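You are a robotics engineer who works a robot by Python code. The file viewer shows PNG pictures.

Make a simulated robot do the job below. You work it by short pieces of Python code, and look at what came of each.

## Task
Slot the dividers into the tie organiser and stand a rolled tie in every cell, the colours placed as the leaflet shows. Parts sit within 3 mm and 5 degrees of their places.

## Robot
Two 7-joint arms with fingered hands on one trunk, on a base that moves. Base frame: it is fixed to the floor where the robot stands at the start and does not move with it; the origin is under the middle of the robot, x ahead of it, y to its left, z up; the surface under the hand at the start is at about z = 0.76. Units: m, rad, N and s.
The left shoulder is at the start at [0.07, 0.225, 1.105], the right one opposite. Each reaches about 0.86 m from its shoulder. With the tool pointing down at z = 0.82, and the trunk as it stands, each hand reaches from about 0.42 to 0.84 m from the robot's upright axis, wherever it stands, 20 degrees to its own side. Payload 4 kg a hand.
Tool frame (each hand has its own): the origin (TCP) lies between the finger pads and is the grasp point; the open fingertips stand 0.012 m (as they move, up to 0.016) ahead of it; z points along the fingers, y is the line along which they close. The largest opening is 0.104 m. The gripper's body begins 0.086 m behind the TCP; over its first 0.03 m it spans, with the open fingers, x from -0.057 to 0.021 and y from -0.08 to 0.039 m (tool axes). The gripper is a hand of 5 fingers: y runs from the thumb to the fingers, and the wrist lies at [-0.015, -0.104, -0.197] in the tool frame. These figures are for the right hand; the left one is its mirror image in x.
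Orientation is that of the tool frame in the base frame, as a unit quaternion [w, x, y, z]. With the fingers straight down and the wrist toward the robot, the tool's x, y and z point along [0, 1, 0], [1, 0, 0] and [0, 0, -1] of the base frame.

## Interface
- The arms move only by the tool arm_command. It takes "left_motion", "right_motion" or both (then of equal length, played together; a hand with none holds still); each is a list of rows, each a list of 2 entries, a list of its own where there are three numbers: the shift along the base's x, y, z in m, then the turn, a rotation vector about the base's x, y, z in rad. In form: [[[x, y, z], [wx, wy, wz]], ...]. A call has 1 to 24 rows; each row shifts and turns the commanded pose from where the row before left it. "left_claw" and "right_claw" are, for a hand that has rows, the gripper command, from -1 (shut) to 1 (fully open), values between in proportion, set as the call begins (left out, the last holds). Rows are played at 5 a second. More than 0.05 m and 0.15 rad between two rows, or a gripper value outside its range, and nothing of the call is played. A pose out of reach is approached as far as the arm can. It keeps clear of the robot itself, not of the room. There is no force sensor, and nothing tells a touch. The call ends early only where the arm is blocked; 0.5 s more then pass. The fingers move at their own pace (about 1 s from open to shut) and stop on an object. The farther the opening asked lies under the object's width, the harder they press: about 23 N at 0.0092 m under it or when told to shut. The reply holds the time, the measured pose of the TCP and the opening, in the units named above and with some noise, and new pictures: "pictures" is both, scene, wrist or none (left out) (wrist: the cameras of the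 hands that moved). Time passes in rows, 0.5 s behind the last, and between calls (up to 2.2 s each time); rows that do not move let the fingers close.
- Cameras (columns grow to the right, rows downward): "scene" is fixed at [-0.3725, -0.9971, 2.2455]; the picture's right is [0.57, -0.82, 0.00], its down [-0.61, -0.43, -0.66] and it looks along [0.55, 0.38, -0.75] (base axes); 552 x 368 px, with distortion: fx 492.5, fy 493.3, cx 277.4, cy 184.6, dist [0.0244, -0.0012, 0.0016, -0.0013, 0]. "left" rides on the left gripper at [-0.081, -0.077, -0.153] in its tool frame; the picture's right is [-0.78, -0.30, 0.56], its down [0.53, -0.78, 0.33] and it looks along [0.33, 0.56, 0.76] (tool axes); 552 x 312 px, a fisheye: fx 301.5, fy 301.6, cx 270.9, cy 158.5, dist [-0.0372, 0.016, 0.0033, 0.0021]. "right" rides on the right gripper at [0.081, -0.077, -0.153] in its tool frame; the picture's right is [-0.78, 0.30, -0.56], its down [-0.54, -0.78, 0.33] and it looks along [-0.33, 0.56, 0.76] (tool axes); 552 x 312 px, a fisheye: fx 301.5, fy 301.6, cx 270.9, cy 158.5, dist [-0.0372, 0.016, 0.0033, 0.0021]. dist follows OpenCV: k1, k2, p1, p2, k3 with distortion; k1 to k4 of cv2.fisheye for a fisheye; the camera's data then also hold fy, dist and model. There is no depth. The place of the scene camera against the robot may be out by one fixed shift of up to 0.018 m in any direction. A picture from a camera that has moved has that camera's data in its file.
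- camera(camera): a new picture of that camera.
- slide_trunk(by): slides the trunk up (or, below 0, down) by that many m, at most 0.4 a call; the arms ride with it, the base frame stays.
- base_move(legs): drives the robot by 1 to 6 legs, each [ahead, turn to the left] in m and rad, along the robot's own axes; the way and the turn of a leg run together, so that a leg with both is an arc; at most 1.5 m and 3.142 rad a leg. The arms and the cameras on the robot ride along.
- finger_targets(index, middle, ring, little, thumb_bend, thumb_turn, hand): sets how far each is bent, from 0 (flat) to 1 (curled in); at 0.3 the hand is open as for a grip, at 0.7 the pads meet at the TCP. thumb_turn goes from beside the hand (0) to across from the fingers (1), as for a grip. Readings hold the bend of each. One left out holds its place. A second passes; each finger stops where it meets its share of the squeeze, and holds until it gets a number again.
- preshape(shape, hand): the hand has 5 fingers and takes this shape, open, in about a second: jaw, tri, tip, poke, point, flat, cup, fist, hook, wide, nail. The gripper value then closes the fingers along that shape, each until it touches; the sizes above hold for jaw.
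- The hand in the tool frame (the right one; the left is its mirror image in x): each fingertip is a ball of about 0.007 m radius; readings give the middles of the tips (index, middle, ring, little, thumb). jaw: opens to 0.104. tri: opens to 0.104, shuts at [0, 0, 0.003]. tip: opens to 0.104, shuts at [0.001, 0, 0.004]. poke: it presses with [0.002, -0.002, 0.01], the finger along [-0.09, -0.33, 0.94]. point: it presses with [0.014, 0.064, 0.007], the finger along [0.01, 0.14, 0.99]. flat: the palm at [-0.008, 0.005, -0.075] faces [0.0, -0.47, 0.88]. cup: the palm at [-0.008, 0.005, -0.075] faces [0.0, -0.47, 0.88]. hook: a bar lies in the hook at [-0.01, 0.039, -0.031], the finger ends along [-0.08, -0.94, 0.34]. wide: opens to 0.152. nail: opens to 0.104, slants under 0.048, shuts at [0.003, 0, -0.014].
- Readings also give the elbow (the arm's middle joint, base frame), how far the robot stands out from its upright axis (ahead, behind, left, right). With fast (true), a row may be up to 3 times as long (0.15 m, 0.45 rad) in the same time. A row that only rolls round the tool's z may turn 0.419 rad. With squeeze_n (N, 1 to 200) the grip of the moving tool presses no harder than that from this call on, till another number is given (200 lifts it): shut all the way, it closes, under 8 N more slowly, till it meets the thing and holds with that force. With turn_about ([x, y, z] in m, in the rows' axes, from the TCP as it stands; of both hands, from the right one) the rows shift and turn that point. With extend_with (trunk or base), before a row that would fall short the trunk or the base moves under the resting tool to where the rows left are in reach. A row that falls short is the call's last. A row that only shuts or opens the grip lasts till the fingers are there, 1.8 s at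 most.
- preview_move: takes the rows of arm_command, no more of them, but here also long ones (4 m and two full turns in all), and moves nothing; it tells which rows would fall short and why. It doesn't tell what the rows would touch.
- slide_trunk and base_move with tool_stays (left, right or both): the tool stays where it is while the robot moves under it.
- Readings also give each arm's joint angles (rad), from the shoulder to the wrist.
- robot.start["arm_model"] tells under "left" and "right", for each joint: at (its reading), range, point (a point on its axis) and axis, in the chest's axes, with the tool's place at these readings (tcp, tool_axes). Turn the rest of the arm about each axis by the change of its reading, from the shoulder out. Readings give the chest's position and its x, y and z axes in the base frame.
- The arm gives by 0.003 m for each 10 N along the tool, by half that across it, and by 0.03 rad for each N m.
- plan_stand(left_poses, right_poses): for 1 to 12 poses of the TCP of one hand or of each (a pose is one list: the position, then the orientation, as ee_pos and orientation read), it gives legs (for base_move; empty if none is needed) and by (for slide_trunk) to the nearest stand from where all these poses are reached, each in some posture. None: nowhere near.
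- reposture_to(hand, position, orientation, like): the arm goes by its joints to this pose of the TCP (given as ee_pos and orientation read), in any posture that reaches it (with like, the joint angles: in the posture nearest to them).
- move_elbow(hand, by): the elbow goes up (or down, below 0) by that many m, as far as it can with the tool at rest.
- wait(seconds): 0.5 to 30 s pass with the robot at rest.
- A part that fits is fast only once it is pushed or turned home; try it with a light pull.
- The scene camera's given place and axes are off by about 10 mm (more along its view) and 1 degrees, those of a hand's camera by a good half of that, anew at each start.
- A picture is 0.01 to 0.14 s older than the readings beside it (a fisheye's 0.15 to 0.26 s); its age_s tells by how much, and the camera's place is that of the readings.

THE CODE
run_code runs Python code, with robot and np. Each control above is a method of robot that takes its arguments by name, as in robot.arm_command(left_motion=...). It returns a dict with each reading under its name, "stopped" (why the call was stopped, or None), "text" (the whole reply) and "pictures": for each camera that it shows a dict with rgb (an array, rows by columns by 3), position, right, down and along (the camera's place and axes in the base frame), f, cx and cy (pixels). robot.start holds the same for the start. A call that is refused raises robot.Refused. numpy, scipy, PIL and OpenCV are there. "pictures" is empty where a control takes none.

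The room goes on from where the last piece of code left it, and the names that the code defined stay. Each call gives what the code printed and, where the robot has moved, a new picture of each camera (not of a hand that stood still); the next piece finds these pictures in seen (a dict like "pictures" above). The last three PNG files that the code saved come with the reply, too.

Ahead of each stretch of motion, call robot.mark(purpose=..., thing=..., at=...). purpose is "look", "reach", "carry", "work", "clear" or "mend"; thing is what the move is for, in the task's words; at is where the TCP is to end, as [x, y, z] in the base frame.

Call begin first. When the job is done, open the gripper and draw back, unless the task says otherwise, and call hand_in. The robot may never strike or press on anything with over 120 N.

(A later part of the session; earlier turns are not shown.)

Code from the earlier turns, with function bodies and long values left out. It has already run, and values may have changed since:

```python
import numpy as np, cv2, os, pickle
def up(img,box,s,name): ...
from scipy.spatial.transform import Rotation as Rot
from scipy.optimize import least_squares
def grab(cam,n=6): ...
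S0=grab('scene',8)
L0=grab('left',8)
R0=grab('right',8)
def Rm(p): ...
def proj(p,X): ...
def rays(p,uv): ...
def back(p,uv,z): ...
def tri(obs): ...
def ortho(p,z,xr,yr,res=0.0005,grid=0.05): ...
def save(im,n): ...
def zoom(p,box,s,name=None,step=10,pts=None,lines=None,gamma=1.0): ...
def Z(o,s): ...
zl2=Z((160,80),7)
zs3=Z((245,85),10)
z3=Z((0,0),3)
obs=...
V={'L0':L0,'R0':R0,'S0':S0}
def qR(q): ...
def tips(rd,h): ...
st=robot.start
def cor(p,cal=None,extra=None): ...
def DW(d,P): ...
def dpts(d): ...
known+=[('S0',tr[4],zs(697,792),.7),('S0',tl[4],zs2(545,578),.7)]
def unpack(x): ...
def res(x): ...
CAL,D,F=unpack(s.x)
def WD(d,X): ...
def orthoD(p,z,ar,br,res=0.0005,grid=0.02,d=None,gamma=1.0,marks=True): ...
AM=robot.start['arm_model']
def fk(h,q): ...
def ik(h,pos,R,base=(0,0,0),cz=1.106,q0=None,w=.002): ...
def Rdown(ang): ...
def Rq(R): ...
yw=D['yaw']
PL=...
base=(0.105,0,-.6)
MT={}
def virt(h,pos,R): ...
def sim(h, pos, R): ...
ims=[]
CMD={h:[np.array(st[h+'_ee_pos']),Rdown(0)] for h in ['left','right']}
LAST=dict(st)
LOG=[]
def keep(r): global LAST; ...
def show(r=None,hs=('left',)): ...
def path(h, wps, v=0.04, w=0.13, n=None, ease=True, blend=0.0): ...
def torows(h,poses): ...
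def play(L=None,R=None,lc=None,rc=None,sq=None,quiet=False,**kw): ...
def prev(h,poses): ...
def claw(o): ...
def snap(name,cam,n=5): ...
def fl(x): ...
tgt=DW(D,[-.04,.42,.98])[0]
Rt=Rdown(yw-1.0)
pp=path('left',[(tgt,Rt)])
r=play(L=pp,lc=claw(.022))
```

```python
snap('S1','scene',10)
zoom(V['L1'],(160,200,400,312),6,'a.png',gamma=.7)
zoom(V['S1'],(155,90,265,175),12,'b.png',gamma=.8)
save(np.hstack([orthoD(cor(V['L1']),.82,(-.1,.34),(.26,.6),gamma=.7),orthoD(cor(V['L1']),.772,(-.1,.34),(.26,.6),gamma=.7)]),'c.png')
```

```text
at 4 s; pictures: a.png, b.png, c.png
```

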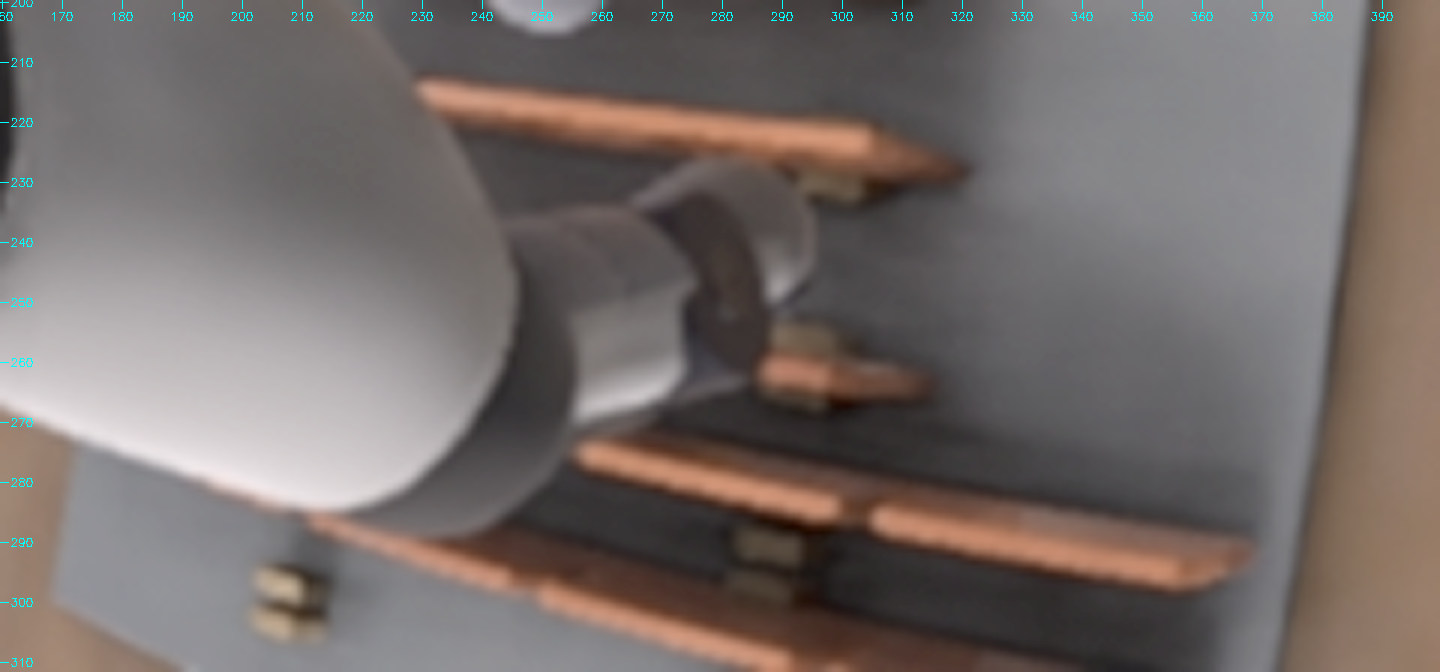

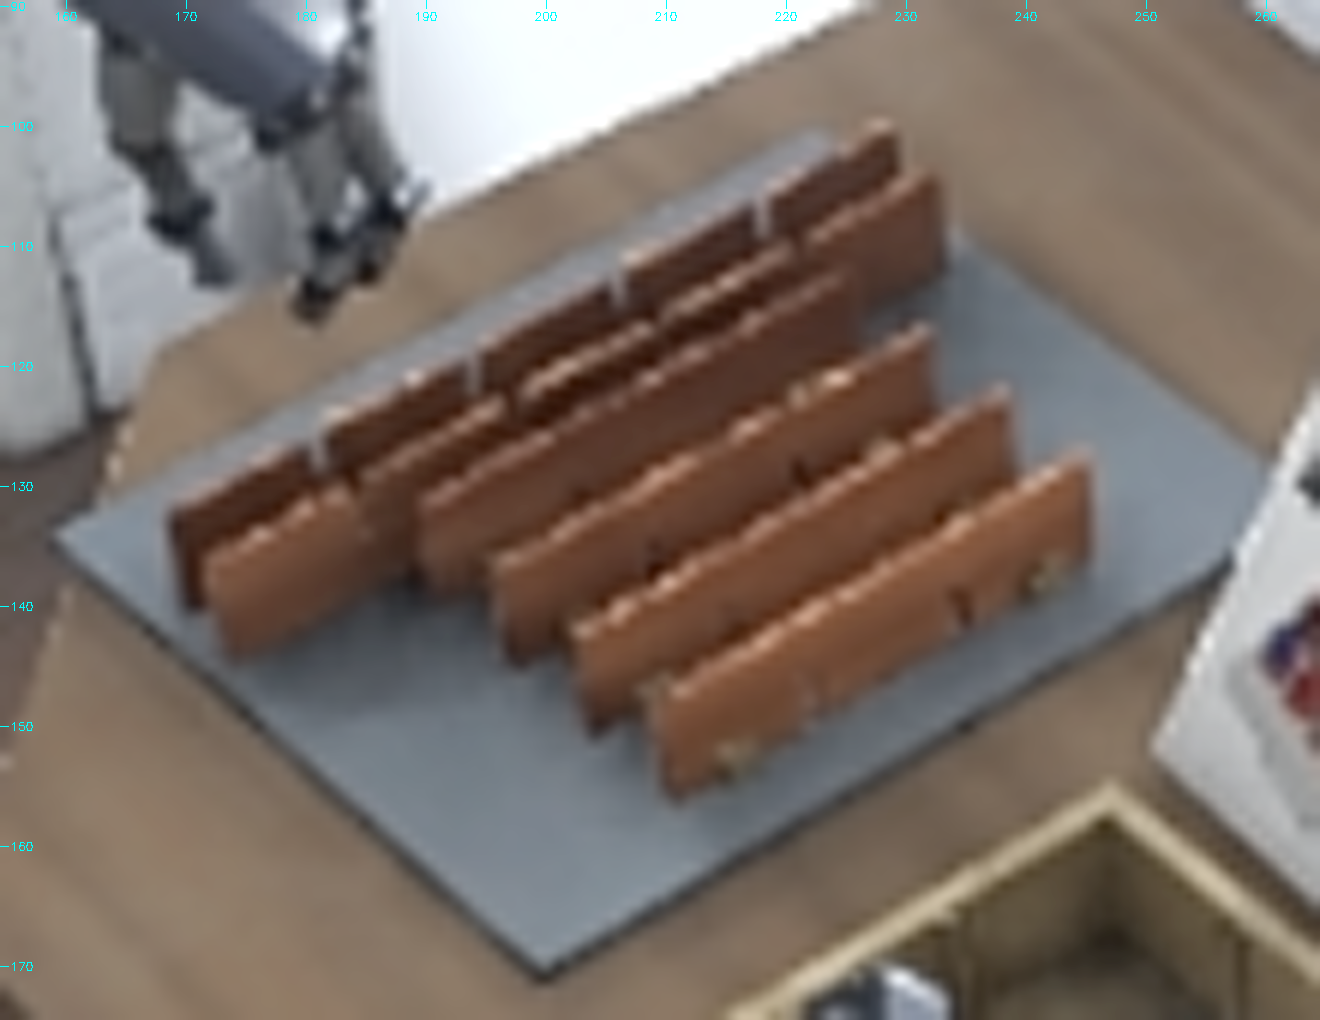

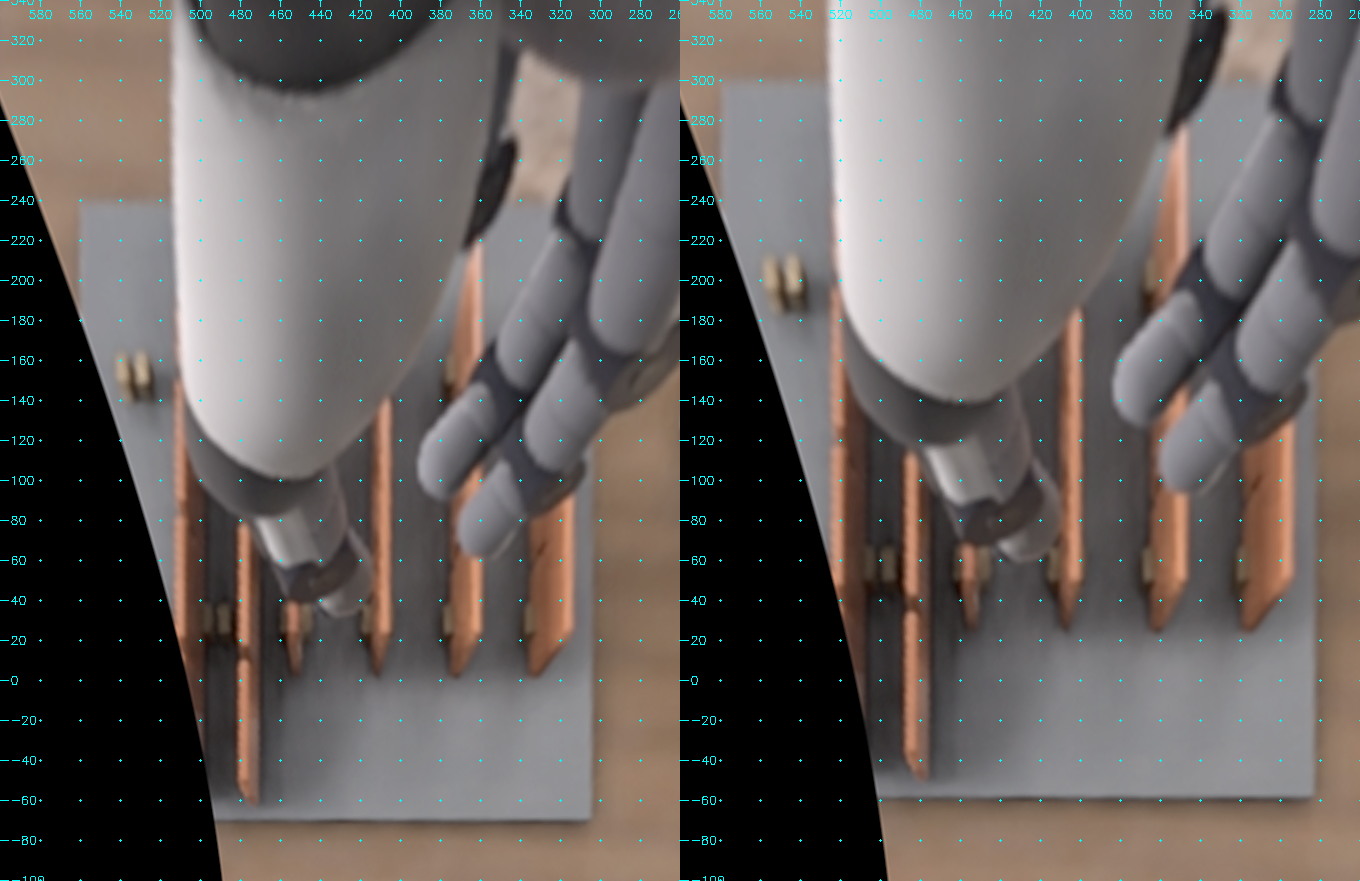

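```python
from scipy.ndimage import map_coordinates, gaussian_filter1d
CAL={c:np.r_[v,0.] for c,v in CAL.items()}
def cor(p,cal=None,extra=None):
    c=(CAL if cal is None else cal)[p['cam']]
    R=Rm(p);q=dict(p)
    R2=R@Rot.from_rotvec(c[:3]).as_matrix();pos=p['position']+R@c[3:6]
    if extra is None: extra=p.get('ex')
    if extra is not None:
        dR=Rot.from_rotvec(extra[:3]).as_matrix();pv=p.get('pivot',pos)
        R2=dR@R2;pos=pv+dR@(pos-pv)+extra[3:]
    q['position']=pos;q['right'],q['down'],q['along']=R2.T;q['f']=p['f']*(1+c[6]);q['fy']=p['fy']*(1+c[6])
    return q
def dpts(d):
    A,B,t,zr,zf,pt,pB,zp=[d[k] for k in 'A B t zr zf pt pB zp'.split()]
    m={'BLo':(A+t,B+t,zr),'BLi':(A,B,zr),'BLf':(A,B,zf),'BRo':(A+t,-B-t,zr),'BRi':(A,-B,zr),'BRf':(A,-B,zf),'FLi':(-A,B,zr),'FRi':(-A,-B,zr),
       'FLo':(-A-t,B+t,zr),'FRo':(-A-t,-B-t,zr),'BLob':(A+t,B+t,d['zt']),'FLob':(-A-t,B+t,d['zt']),'BRob':(A+t,-B-t,d['zt']),'FRob':(-A-t,-B-t,d['zt']),
       'PLb':(-A-t,pB,zp),'PLf':(-A-t-pt,pB,zp),'PRb':(-A-t,-pB,zp),'PRf':(-A-t-pt,-pB,zp),'PRfb':(-A-t-pt,-pB,d['zt']),'PLfb':(-A-t-pt,pB,d['zt']),'PLbb':(-A-t,pB,d['zt'])}
    X=DW(d,list(m.values()));return dict(zip(m,X))
zs4=Z((155,90),12)
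for k,uv in dict(BLo=(820,184),BLi=(838,173),BLob=(882,255),FLi=(1225,106),PLb=(1249,122),PLf=(1286,120),PLbb=(1274,217),PLfb=(1306,215),matL=(1174,406),matFL=(507,900),leafTL=(288,161)).items():
    obs.setdefault(k,[]).append(('L1',z3(*uv)))
obs['leafTL'].append(('S0',zs3(343,57)))
obs['matFL'].append(('S1',zs4(820,127)))
obs['matFR']=[('L0',zl2(835,133))];obs['matNL']=[('S1',zs4(50,540))]
for k in ['d1nt','d1nb','d1fb','leafBL']: obs.pop(k)
t1=tips(V['L1']['rd'],'left')
known+=[('L1',t1[0],z3(822,543),1.5),('L1',t1[1],z3(755,585),1.5),('L1',t1[4],z3(850,715),2)]
known+=[('S1',t1[4],zs4(215,272),.8),('S1',t1[0],zs4(313,308),.8)]
for n in ['L0','L1']: V[n]['pivot']=np.array((st if n=='L0' else V[n]['rd'])['left_ee_pos'])
V['R0']['pivot']=np.array(st['right_ee_pos'])
D.update(m0=-.061,m1=.3,n0=.283,n1=.58,my=0.)
def mpts(d):
    c,s=np.cos(d['my']),np.sin(d['my']);P=np.array([[d['m0'],d['n0']],[d['m1'],d['n0']],[d['m1'],d['n1']],[d['m0'],d['n1']]])-[.12,.43]
    P=P@np.array([[c,s],[-s,c]])+[.12,.43]
    return dict(zip(['matL','matFR','matFL','matNL'],DW(d,np.c_[P,[d['zm']]*4])))
def allp(d): return {**dpts(d),**mpts(d)}
EM={}  # view -> list of (pointA, pointB, t array, uv array, normal array, sigma)
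def BA(views,fixD=(),verbose=True,zt=(.76,.005)):
    global CAL,D,F
    dk=[k for k in D if k not in fixD];free=[k for k in obs if k not in allp(D) and sum(n in views for n,_ in obs[k])>1]
    hv=[n for n in views if V[n]['cam']!='scene'];cams=['left','right','scene']
    def unpack(x):
        cal={c:x[7*i:7*i+7] for i,c in enumerate(cams)};i=21
        d={**D,**dict(zip(dk,x[i:i+len(dk)]))};i+=len(dk)
        ex=dict(zip(hv,x[i:i+6*len(hv)].reshape(-1,6)));i+=6*len(hv)
        return cal,d,ex,dict(zip(free,x[i:].reshape(-1,3)))
    def res(x,parts=False):
        cal,d,ex,F_=unpack(x);W={n:cor(V[n],cal,ex.get(n)) for n in views};P={**allp(d),**F_};r=[];pr=[];pp={}
        for n in views:
            ks=[(k,uv) for k,o in obs.items() if k in P for m,uv in o if m==n]
            if ks: r.append(((proj(W[n],[P[k] for k,_ in ks])-np.array([u for _,u in ks]))/.7).ravel())
            kn=[k for k in known if k[0]==n]
            if kn:
                Wk=cor(V[n],cal,np.zeros(6));r.append(((proj(Wk,[k[1] for k in kn])-np.array([k[2] for k in kn]))/np.array([k[3] for k in kn])[:,None]).ravel())
            if EM.get(n):
                X=np.vstack([P[a]+t[:,None]*(P[b]-P[a]) for a,b,t,uv,nr,sg in EM[n]])
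                e=((proj(W[n],X)-np.vstack([m[3] for m in EM[n]]))*np.vstack([m[4] for m in EM[n]])).sum(1)
                r.append(e/np.concatenate([np.full(len(m[2]),m[5]) for m in EM[n]]));pp[n]=e
        for c in cal:
            s=(.012,.010,.02) if c=='scene' else (.007,.004,.010)
            pr+=list(cal[c][:3]/s[0])+list(cal[c][3:5]/s[1])+[cal[c][5]/s[2],cal[c][6]/.01]
        for n in hv: pr+=list(ex[n][:3]/.0015)+list(ex[n][3:]/.0005)
        pr+=[(d['zt']-zt[0])/zt[1],(d['zm']-d['zt']-.003)/.002,(F_['matR'][2]-d['zm'])/.001 if 'matR' in F_ else 0]
        T=[F_[k][2] for k in 'blue1 pink purple orange teal blue2 yel1'.split() if k in F_]
        if T: pr+=list((T-np.mean(T))/.001)
        r=np.concatenate(r);r=r/np.sqrt(np.sqrt(1+(r/1.5)**2))
        return pp if parts else np.r_[r,pr]
    x0=np.r_[np.concatenate([CAL[c] for c in cams]),[D[k] for k in dk],np.concatenate([V[n].get('ex',np.zeros(6)) for n in hv]),np.ravel([tri([(cor(V[n]),uv) for n,uv in obs[k] if n in views])[0] for k in free])]
    s=least_squares(res,x0,x_scale=.01,max_nfev=25)
    CAL,D,ex,F=unpack(s.x)
    for n in hv: V[n]['ex']=ex[n]
    if verbose:
        sd=np.sqrt(np.diag(np.linalg.pinv(s.jac.T@s.jac)))
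        print('cost',round(s.cost,1))
        for i,c in enumerate(cams): print(c,CAL[c],'sd',sd[7*i:7*i+7])
        print({k:'%.4f(%.1f)'%(D[k],1000*sd[21+i]) for i,k in enumerate(dk)})
        for n in hv: print(n,ex[n]*1000)
        for n,e in res(s.x,True).items(): print(n,len(e),'rms px',np.sqrt(np.mean(e**2)).round(2))
BA(['L0','L1','R0','S0','S1'])
for k in F: print(k,WD(D,F[k])[0])
```

```text
cost 29.1
left [-0.0063  0.0066  0.0029 -0.001   0.0039  0.0095  0.0048] sd [0.003  0.0034 0.003  0.0009 0.0009 0.0028 0.0061]
right [-0.0014  0.0034  0.0023 -0.0016  0.0006 -0.0045 -0.0031] sd [0.0047 0.0043 0.0026 0.0012 0.0013 0.003  0.0061]
scene [ 0.0053  0.0038 -0.0123 -0.0105  0.0011 -0.0084  0.0003] sd [0.0034 0.0032 0.0035 0.0056 0.0059 0.0139 0.0074]
{'x': '0.5895(1.1)', 'y': '-0.2209(0.9)', 'yaw': '-0.2203(2.8)', 'A': '0.1001(0.5)', 'B': '0.1665(0.6)', 't': '0.0097(0.5)', 'zr': '0.8259(1.6)', 'zf': '0.7680(2.5)', 'pt': '0.0156(0.6)', 'pB': '0.1858(0.6)', 'zp': '0.8315(1.4)', 'zt': '0.7625(1.8)', 'zm': '0.7667(1.8)', 'm0': '-0.0618(1.2)', 'm1': '0.2991(2.4)', 'n0': '0.2846(1.3)', 'n1': '0.5800(2.6)', 'my': '0.0122(5.5)'}
L0 [ 0.5976  0.1552 -1.053  -0.0328  0.0094 -0.107 ]
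L1 [-0.0027  0.814   0.8865 -0.0633  0.0638 -0.022 ]
R0 [-0.1156 -0.1788 -0.2208  0.0663 -0.0515  0.1083]
HL [-0.1613  0.0615  0.8083]
HR [-0.1611 -0.0622  0.81  ]
matR [-0.0929 -0.2263  0.7666]
leafBR [ 0.1466 -0.1899  0.7613]
ribLB1 [-0.0386  0.1645  0.8215]
ribLA2 [0.0397 0.1642 0.8235]
ribF2b [-0.0956  0.0271  0.8202]
ribF4a [-0.0954 -0.0974  0.8229]
ribF4b [-0.0959 -0.1079  0.8233]
ribB4b [ 0.1005 -0.1075  0.8206]
ribB3b [ 0.0985 -0.0393  0.8239]
blue1 [ 0.0435 -0.2621  0.8276]
pink [ 0.1307 -0.2619  0.8275]
purple [ 0.2137 -0.2711  0.8276]
orange [-0.0453 -0.3365  0.8275]
teal [ 0.0426 -0.4136  0.8276]
blue2 [-0.0464 -0.4127  0.8275]
yel1 [ 0.1303 -0.4143  0.8275]
leafTL [0.3179 0.2156 1.0262]
at 4 s; pictures: none, as the robot has not moved
```

```python
def mk(poly,grow=4):
    m=np.zeros((368,552),np.uint8)
    for P in poly: cv2.fillPoly(m,[np.array(P,np.int32)],1)
    return cv2.dilate(m,np.ones((2*grow+1,2*grow+1),np.uint8))>0
MASK={'Lc':mk([[(0,222),(90,130),(120,100),(160,88),(178,88),(200,105),(245,115),(252,140),(275,145),(288,180),(262,210),(235,198),(245,232),(285,224),(298,240),(288,265),(255,275),(240,292),(200,285),(140,260),(128,312),(0,312)]]),
'Lo':mk([[(0,222),(90,130),(120,100),(160,88),(178,88),(225,103),(262,125),(260,143),(220,168),(185,176),(240,215),(262,260),(320,295),(320,312),(0,312)]]),
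'Ro':mk([[(552,200),(500,205),(440,140),(370,100),(315,113),(278,133),(282,150),(315,168),(355,178),(310,205),(285,252),(232,285),(230,312),(552,312)]]),
'S0':mk([[(180,275),(212,225),(238,190),(220,180),(222,168),(235,170),(242,180),(255,174),(278,181),(298,198),(292,206),(266,206),(262,228),(252,226),(235,265),(200,320)],[(140,95),(180,82),(215,100),(226,120),(203,140),(196,138),(198,112),(140,125)]],2)}
for n,m in [('L0','Lo'),('L1','Lc'),('R0','Ro'),('S0','S0'),('S1','S0')]: V[n]['mask']=MASK[m]
def lin(p):
    if 'lin' not in p: p['lin']=p['rgb'].astype(np.float32)
    return p['lin']
def medge(p,pc,A,B,t0=.04,t1=.96,half=2.5,sp=4,thr=4,wgt=None,sign=0,mask=True,ts=None):
    L=np.linalg.norm(np.diff(proj(pc,np.linspace(A+t0*(B-A),A+t1*(B-A),8)),axis=0),axis=1).sum()
    t=np.linspace(t0,t1,max(3,int(min(L,600)/sp))) if ts is None else ts
    X=A+t[:,None]*(B-A);uv=proj(pc,X);tg=proj(pc,X+1e-3*(B-A))-uv;tg/=np.linalg.norm(tg,axis=1)[:,None];nr=np.c_[-tg[:,1],tg[:,0]]
    H,W_=p['rgb'].shape[:2];ok=(uv[:,0]>4)&(uv[:,0]<W_-5)&(uv[:,1]>4)&(uv[:,1]<H-5)
    if mask and 'mask' in p: ok&=~p['mask'][np.clip(uv[:,1],0,H-1).astype(int),np.clip(uv[:,0],0,W_-1).astype(int)]
    t,uv,nr,tg=t[ok],uv[ok],nr[ok],tg[ok]
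    if len(t)<2: return None
    s=np.arange(-half-1.5,half+1.51,.1);I=lin(p);pr=0
    for o in np.linspace(-sp/2,sp/2,5)*.8:
        Q=uv[:,None,:]+s[None,:,None]*nr[:,None,:]+o*tg[:,None,:]
        pr=pr+cv2.remap(I,Q[...,0].astype(np.float32),Q[...,1].astype(np.float32),cv2.INTER_CUBIC,borderMode=cv2.BORDER_REPLICATE)/5
    g=gaussian_filter1d(pr,4,axis=1,order=1)*10
    if wgt is None: m=np.linalg.norm(g,axis=2)/1.7
    else:
        m=g@np.array(wgt,float);m=m*sign if sign else np.abs(m)
    inn=np.abs(s)<=half+.01;k=np.argmax(np.where(inn,m,-1e9),1);pk=m[np.arange(len(k)),k]
    ok=(pk>thr)&(np.abs(s[k])<half-.05)
    if ok.sum()<2: return None
    return t[ok],uv[ok]+s[k][ok,None]*nr[ok],nr[ok]
def vis_edges(n):
    pc=cor(V[n]);c=WD(D,pc['position'])[0];A,B,t=D['A'],D['B'],D['t']
    E=[('BLi','BRi'),('BLo','BRo'),('FLi','FRi'),('BLi','FLi'),('BRi','FRi'),('BLo','FLo'),('BRo','FRo'),('PLf','PRf'),('PLb','PRb')]
    if c[1]>B+.08: E+=[('BLob','FLob')]
    if V[n]['cam']=='scene': E=[('PLf','PRf')]
    return E+[('matL','matFR'),('matL','matNL'),('matFR','matFL'),('matFL','matNL')]
def measure(n,E=None,half=2.5,sg=.6,skip=()):
    p=V[n];pc=cor(p);P=allp(D);EM[n]=[]
    for e in (E or vis_edges(n)):
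        a,b=e[:2]
        if (a,b) in skip: continue
        m=medge(p,pc,P[a],P[b],*e[2:],half=half,thr=5)
        if m is not None:
            d=((proj(pc,P[a]+m[0][:,None]*(P[b]-P[a]))-m[1])*m[2]).sum(1)
            co=np.polyfit(m[0],d,1) if len(d)>5 else [0,np.median(d)]
            for it in range(3):
                ok=np.abs(d-np.polyval(co,m[0]))<(1.,.6,.45)[it]
                if ok.sum()>5: co=np.polyfit(m[0][ok],d[ok],1)
            if ok.sum()>=4: EM[n].append((a,b,m[0][ok],m[1][ok],m[2][ok],sg*max(1,np.sqrt(ok.sum()/12))))
def showm(n,s=3):
    c=zoom(V[n],(0,0,552,V[n]['rgb'].shape[0]),s,step=20)
    for a,b,t,uv,nr,sg in EM[n]:
        for q in uv: cv2.circle(c,tuple(np.round((q+.5)*s-.5).astype(int).tolist()),1,(0,255,0),-1)
    return c
def edres(n):
    pc=cor(V[n]);P=allp(D)
    print(n,[(a+'-'+b,len(t),round(float(np.mean(((proj(pc,P[a]+t[:,None]*(P[b]-P[a]))-uv)*nr).sum(1))),2)) for a,b,t,uv,nr,sg in EM[n]])
for it in range(2):
    for n in ['L0','L1','R0']: measure(n,half=2.2)
    measure('S1',E=[('matL','matNL'),('matL','matFR',.04,.8),('matFL','matNL',.1,.9)],half=1.5)
    BA(['L0','L1','R0','S0','S1'],verbose=it==1)
for n in ['L0','L1','R0']: edres(n)
save(showm('L0'),'a.png');save(showm('L1'),'b.png');save(showm('R0'),'c.png')
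```

```text
cost 64.8
left [-0.0089  0.0126  0.0023 -0.0022  0.0031  0.0079  0.0099] sd [0.0021 0.0024 0.0023 0.0007 0.0007 0.0025 0.0048]
right [-0.0047  0.0049  0.0019 -0.0019  0.     -0.005  -0.004 ] sd [0.0039 0.0035 0.0023 0.0011 0.0012 0.0028 0.0055]
scene [ 0.003   0.0046 -0.0116 -0.0115 -0.0021 -0.0107  0.0001] sd [0.0029 0.0029 0.003  0.0053 0.0051 0.0137 0.0072]
{'x': '0.5896(0.9)', 'y': '-0.2221(0.8)', 'yaw': '-0.2207(2.4)', 'A': '0.1001(0.2)', 'B': '0.1676(0.4)', 't': '0.0101(0.1)', 'zr': '0.8239(1.1)', 'zf': '0.7655(2.0)', 'pt': '0.0163(0.2)', 'pB': '0.1857(0.5)', 'zp': '0.8319(1.2)', 'zt': '0.7609(1.3)', 'zm': '0.7669(1.3)', 'm0': '-0.0620(0.5)', 'm1': '0.2967(1.2)', 'n0': '0.2837(0.7)', 'n1': '0.5822(1.7)', 'my': '0.0074(2.5)'}
L0 [ 1.2863  0.3954 -3.0755  0.2335  0.0736 -0.4032]
L1 [-0.3094  1.6641  2.8581 -0.2345  0.1098  0.3534]
R0 [-0.2356 -0.0824 -0.3537 -0.0169 -0.1042  0.0987]
L0 361 rms px 0.22
L1 178 rms px 0.28
R0 248 rms px 0.16
S1 31 rms px 0.13
L0 [('BLi-BRi', 45, 0.12), ('BLo-BRo', 47, -0.02), ('FLi-FRi', 44, 0.0), ('BLi-FLi', 28, 0.07), ('BRi-FRi', 13, -0.14), ('BLo-FLo', 31, -0.07), ('BRo-FRo', 12, 0.19), ('PLf-PRf', 46, -0.29), ('PLb-PRb', 47, 0.21), ('matL-matFR', 38, 0.09), ('matL-matNL', 4, 0.08), ('matFR-matFL', 6, -0.11)]
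L1 [('BLi-BRi', 10, 0.01), ('BLo-BRo', 6, 0.17), ('FLi-FRi', 4, -0.06), ('BLi-FLi', 30, -0.05), ('BLo-FLo', 19, 0.11), ('PLf-PRf', 5, 0.31), ('PLb-PRb', 5, 0.03), ('BLob-FLob', 30, -0.06), ('matL-matFR', 21, -0.08), ('matL-matNL', 40, -0.04), ('matFR-matFL', 4, -0.01), ('matFL-matNL', 4, 0.02)]
R0 [('BLi-BRi', 29, 0.08), ('BLo-BRo', 15, -0.12), ('FLi-FRi', 40, -0.05), ('BLi-FLi', 13, 0.0), ('BRi-FRi', 23, -0.0), ('BLo-FLo', 12, -0.03), ('BRo-FRo', 25, 0.11), ('PLf-PRf', 46, 0.17), ('PLb-PRb', 45, -0.04)]
at 4 s; pictures: a.png, b.png, c.png
```

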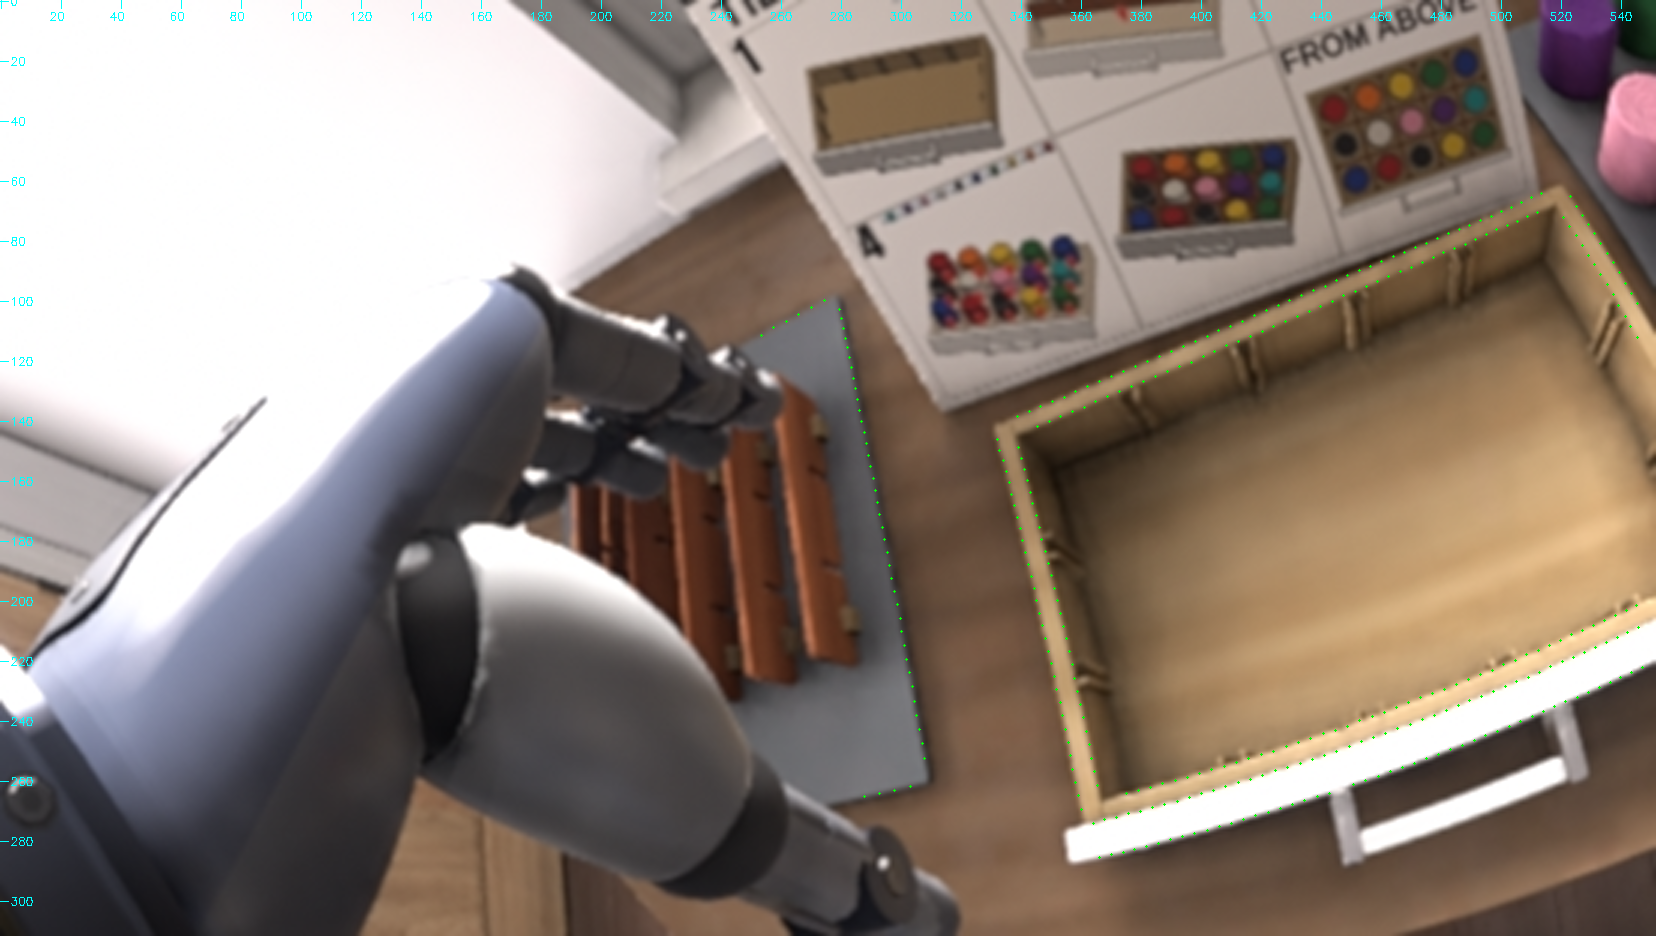

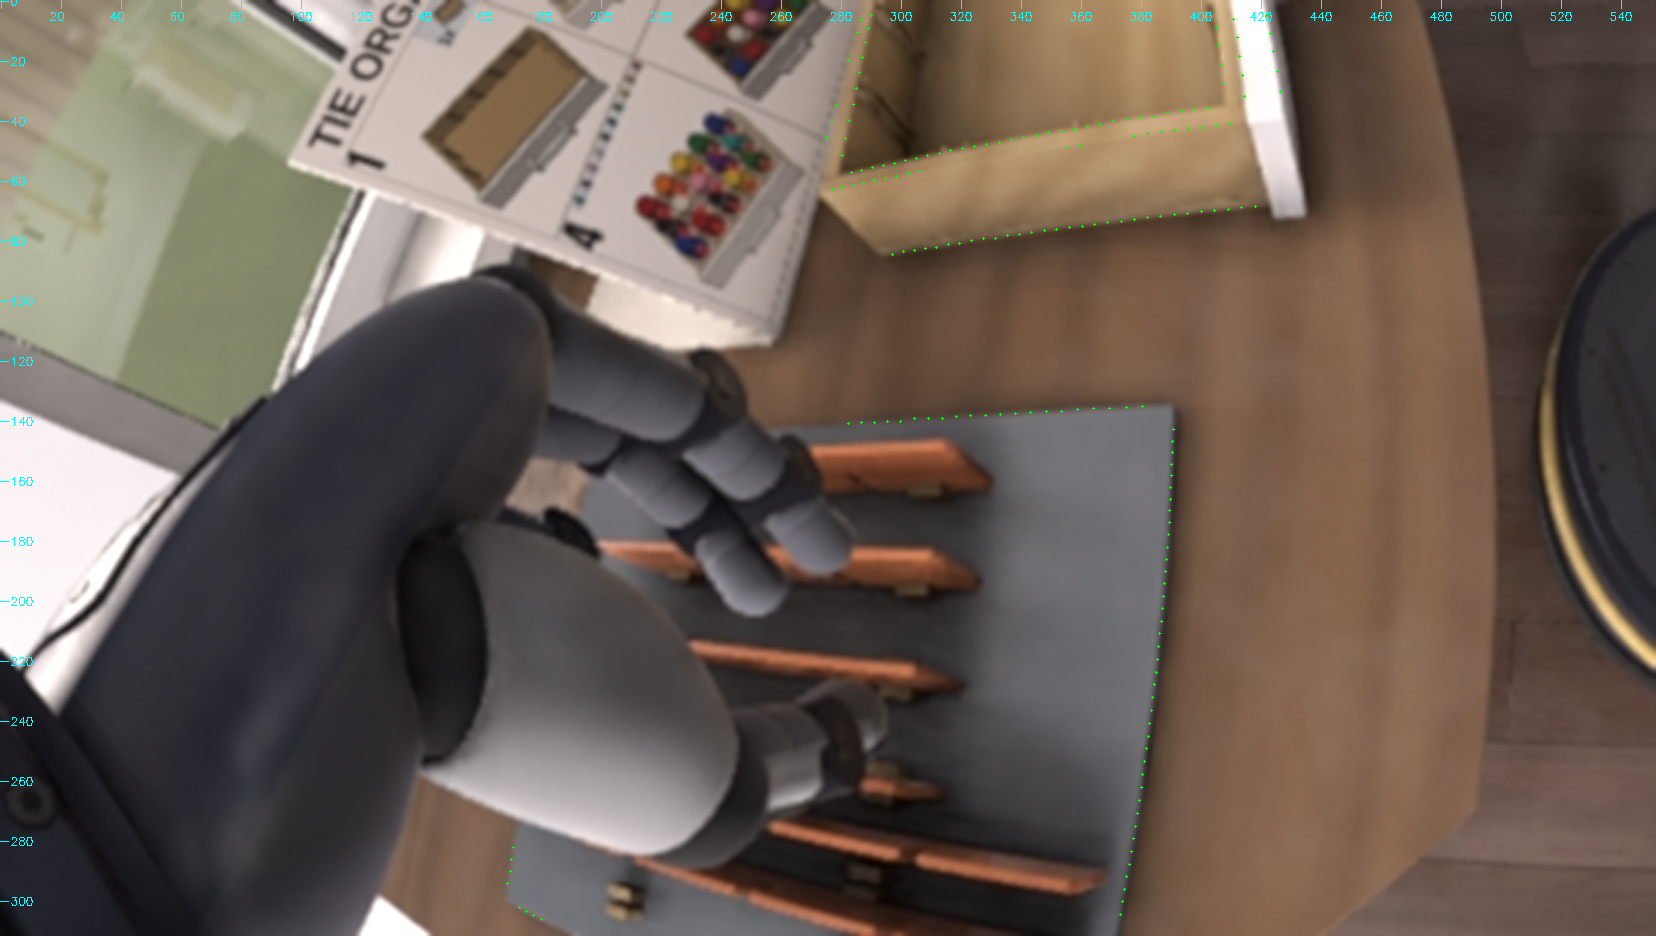

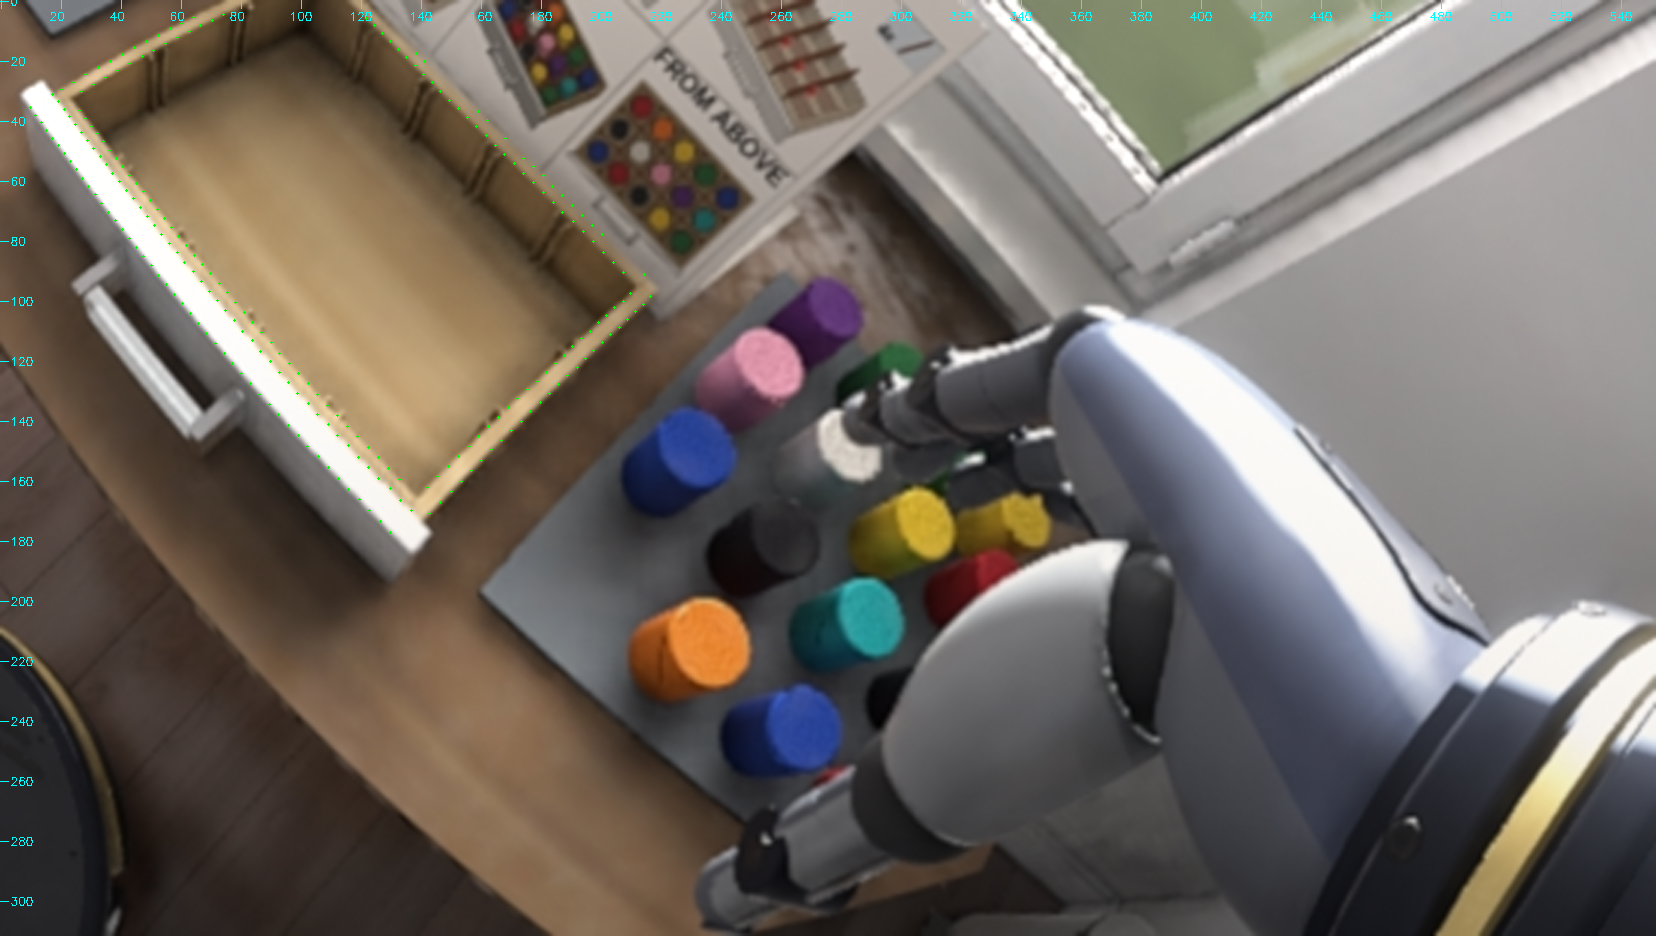

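```python
def relm(p,rd,h):
    R=qR(rd[h+'_orientation']);return (Rot.from_matrix((R.T@Rm(p))@MT[h][0].T).as_rotvec()*1000).round(1),(R.T@(p['position']-np.array(rd[h+'_ee_pos']))*1000).round(1)
print(relm(V['L1'],V['L1']['rd'],'left'),relm(seen['left'],V['L1']['rd'],'left') if 'left' in seen else None)
print(V['L1']['position'])
def fkw(rd,h):
    p,R,_=fk(h,rd[h+'_joint angles']);C=np.array(rd['chest axes']).T
    return np.array(rd['chest position'])+C@p,C@R
for rd in LOG:
    for h in ['left','right']:
        p,R=fkw(rd,h);print(h,rd[h+'_ee_pos'],rd[h+'_orientation'],((p-rd[h+'_ee_pos'])*1000).round(1),(Rot.from_matrix(R@qR(rd[h+'_orientation']).T).as_rotvec()*1000).round(1))
save(np.hstack([orthoD(cor(V[n]),.823,(-.08,.3),(.28,.56),gamma=.7) for n in ['L0','L1','S1']]),'a.png')
```

```text
(array([2.7, 2.5, 0.8]), array([ -81.7,  -75.8, -152.2])) (array([2.7, 2.5, 0.8]), array([ -81.7,  -75.8, -152.2]))
[0.5389 0.2435 1.1325]
left [0.5472, -0.0654, 1.105] [-0.001, 0.708, 0.706, 0.0] [ 1.  -1.1  1.1] [-1.8 -1.6  3.7]
right [0.3679, -0.4552, 1.1068] [-0.001, 0.707, 0.707, 0.001] [-0.8  0.3  0.8] [-1.5  0.2  0.8]
left [0.6413, 0.1995, 0.9803] [0.003, 0.985, 0.175, -0.002] [1.2 0.9 1.1] [-1.7 -2.6  1.6]
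right [0.3678, -0.4552, 1.1067] [-0.001, 0.707, 0.707, 0.001] [-0.7  0.3  0.8] [-1.5  0.2  0.8]
at 4 s; pictures: a.png
```

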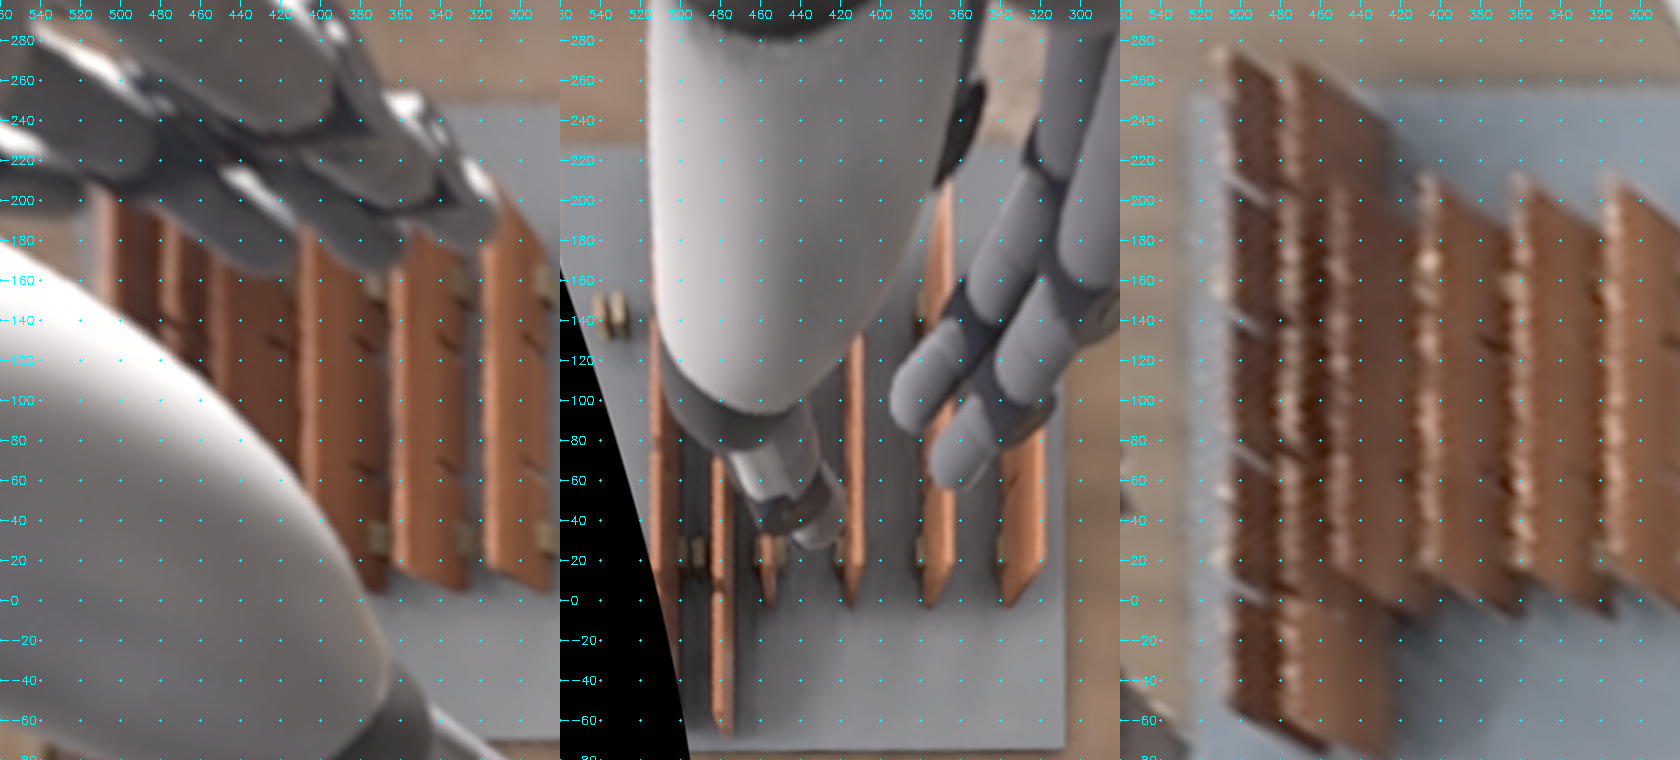

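```python
def sideview(n,h,x,yr=(-.07,.07),zr=(-.1,.02),res=.0002):
    p=cor(V[n],None,np.zeros(6));rd=V[n]['rd'];R=qR(rd[h+'_orientation']);o=np.array(rd[h+'_ee_pos'])
    Zs,Ys=np.meshgrid(np.arange(zr[0],zr[1],res),np.arange(yr[0],yr[1],res),indexing='ij')
    uv=proj(p,o+np.c_[np.full(Ys.size,x),Ys.ravel(),Zs.ravel()]@R.T).astype(np.float32)
    im=cv2.remap(p['rgb'],uv[:,0].reshape(Ys.shape),uv[:,1].reshape(Ys.shape),cv2.INTER_CUBIC)
    im=(255*(im/255.)**.7).astype(np.uint8)
    for z in np.arange(zr[0],zr[1],.01):
        cv2.putText(im,'%.0f'%(z*1000),(2,int((z-zr[0])/res)+4),0,.4,(0,255,255),1)
        for y in np.arange(yr[0],yr[1],.01): cv2.circle(im,(int(round((y-yr[0])/res)),int(round((z-zr[0])/res))),1,(0,255,255),-1)
    for y in np.arange(yr[0],yr[1],.01): cv2.putText(im,'%.0f'%(y*1000),(int((y-yr[0])/res)-10,12),0,.4,(0,255,255),1)
    return im
save(np.hstack([sideview('L1','left',-.0088),sideview('L1','left',0.)]),'a.png')
zoom(V['S1'],(140,50,210,125),12,'b.png')
```

```text
at 4 s; pictures: a.png, b.png
```

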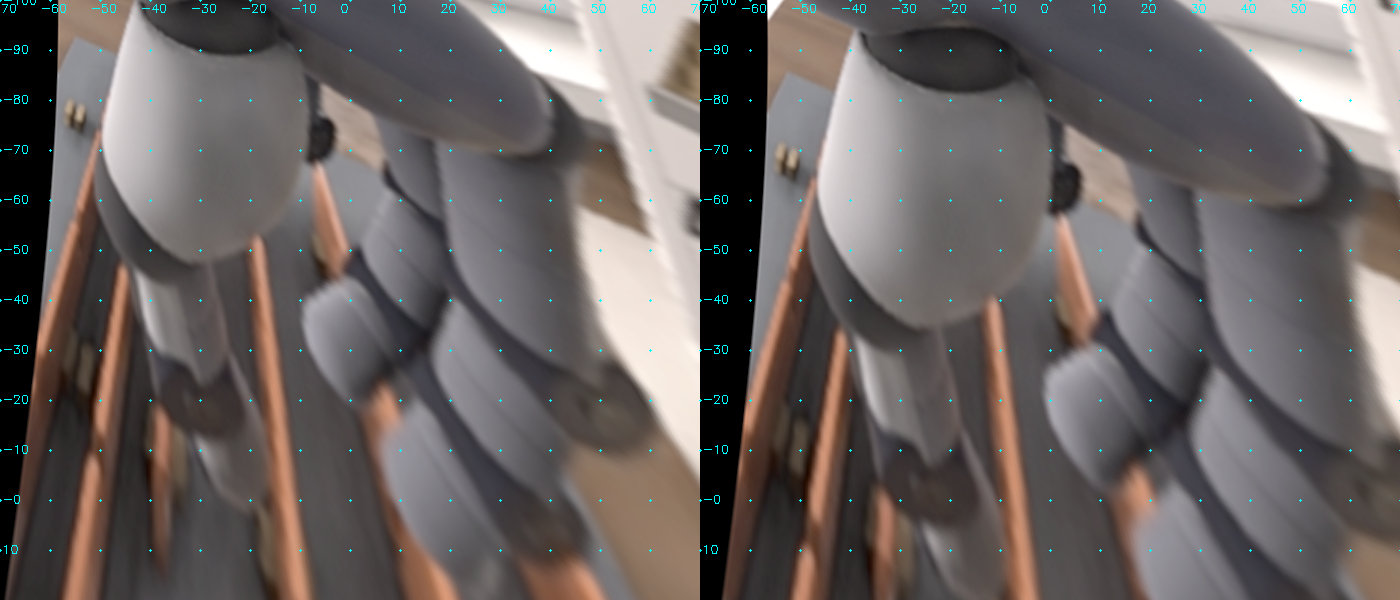

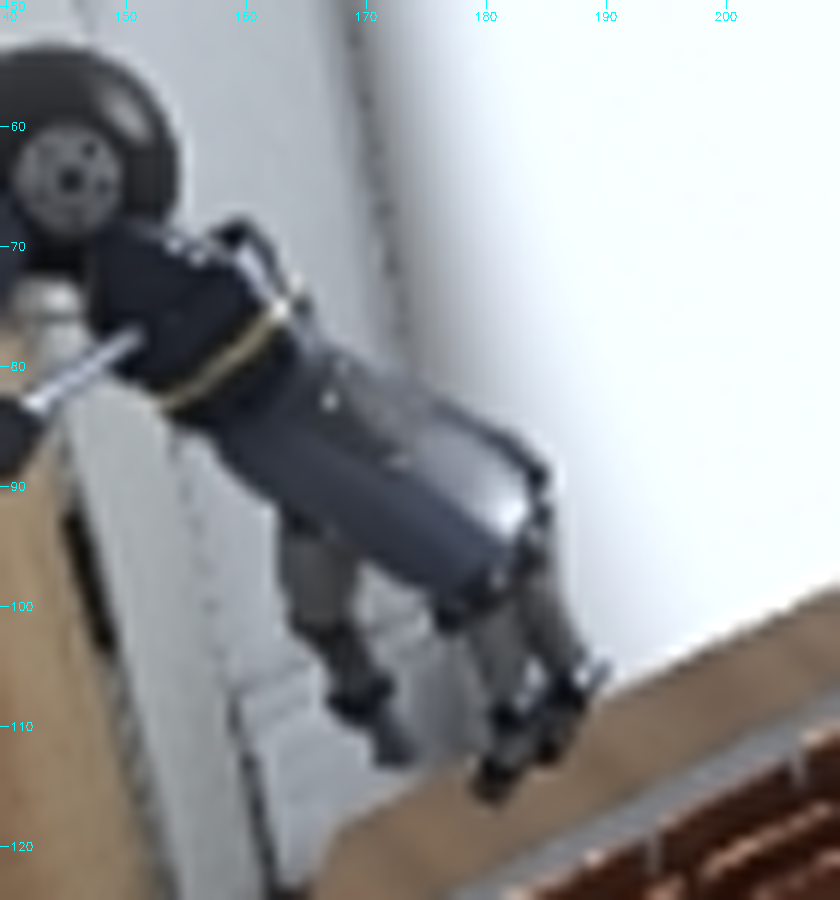

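```python
robot.mark(purpose='reach',thing='long divider',at=fl(CMD['left'][0]))
r=keep(robot.base_move(legs=[[0.105,0],[0,-0.58]],tool_stays='both'));print(r['text'])
show(r,('left','right'))
```

```text
clock: 11.3
left_ee_pos: [0.6412, 0.2036, 0.9793]
left_orientation: [0.001, 0.984, 0.176, 0.001]
left_opening: 0.0224
left_shape: tri
left_bend: [0.62, 0.62, 0.95, 0.96, 0.62, 1.0]
left_fingertips: [[-0.0088, 0.0183, 0.0043], [0.0092, 0.0179, 0.0046], [0.0253, -0.0076, -0.0551], [0.0364, -0.0081, -0.0613], [-0.0005, -0.0194, 0.0033]]
left_joint angles: [0.913, 2.101, -0.965, 2.018, 2.321, -0.96, -0.815]
left_elbow: [0.3475, 0.46, 1.2073]
right_ee_pos: [0.3698, -0.4532, 1.1065]
right_orientation: [-0.002, 0.706, 0.708, -0.001]
right_opening: 0.1036
right_shape: jaw
right_bend: [0.3, 0.3, 0.3, 0.3, 0.3, 0.97]
right_fingertips: [[0.0066, 0.0582, 0.0031], [-0.0112, 0.0586, 0.0037], [-0.0284, 0.0588, 0.0005], [-0.0436, 0.0569, -0.019], [-0.0002, -0.0586, 0.0027]]
right_joint angles: [-0.195, 2.26, 0.49, 1.976, 2.244, -0.853, 0.052]
right_elbow: [-0.0452, -0.4683, 1.3131]
trunk travel left (down, up): [-0.6, 0.34]
robot x, y, heading: [0.1027, -0.0037, -0.58]
stands out: [0.551, 0.27, 0.594, 0.555]
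chest position: [0.1045, 0.0002, 1.1047]
chest axes: [[0.8388, -0.5444, -0.0001], [0.5444, 0.8388, -0.0001], [0.0001, 0.0, 1.0]]
left D [-0.0429  0.4267  0.9793] err mm [-1.5  3.2 -0.7] rot mrad [-2. -2.  2.] open 0.0224 q [ 0.91  2.1  -0.96  2.02  2.32 -0.96 -0.82] stopped None t 11.3
right D [-0.1639 -0.2736  1.1065] err mm [ 1.9  2.  -0.3] rot mrad [1. 4. 3.] open 0.1036 q [-0.2   2.26  0.49  1.98  2.24 -0.85  0.05] stopped None t 11.3
at 11 s; pictures: scene, left
```

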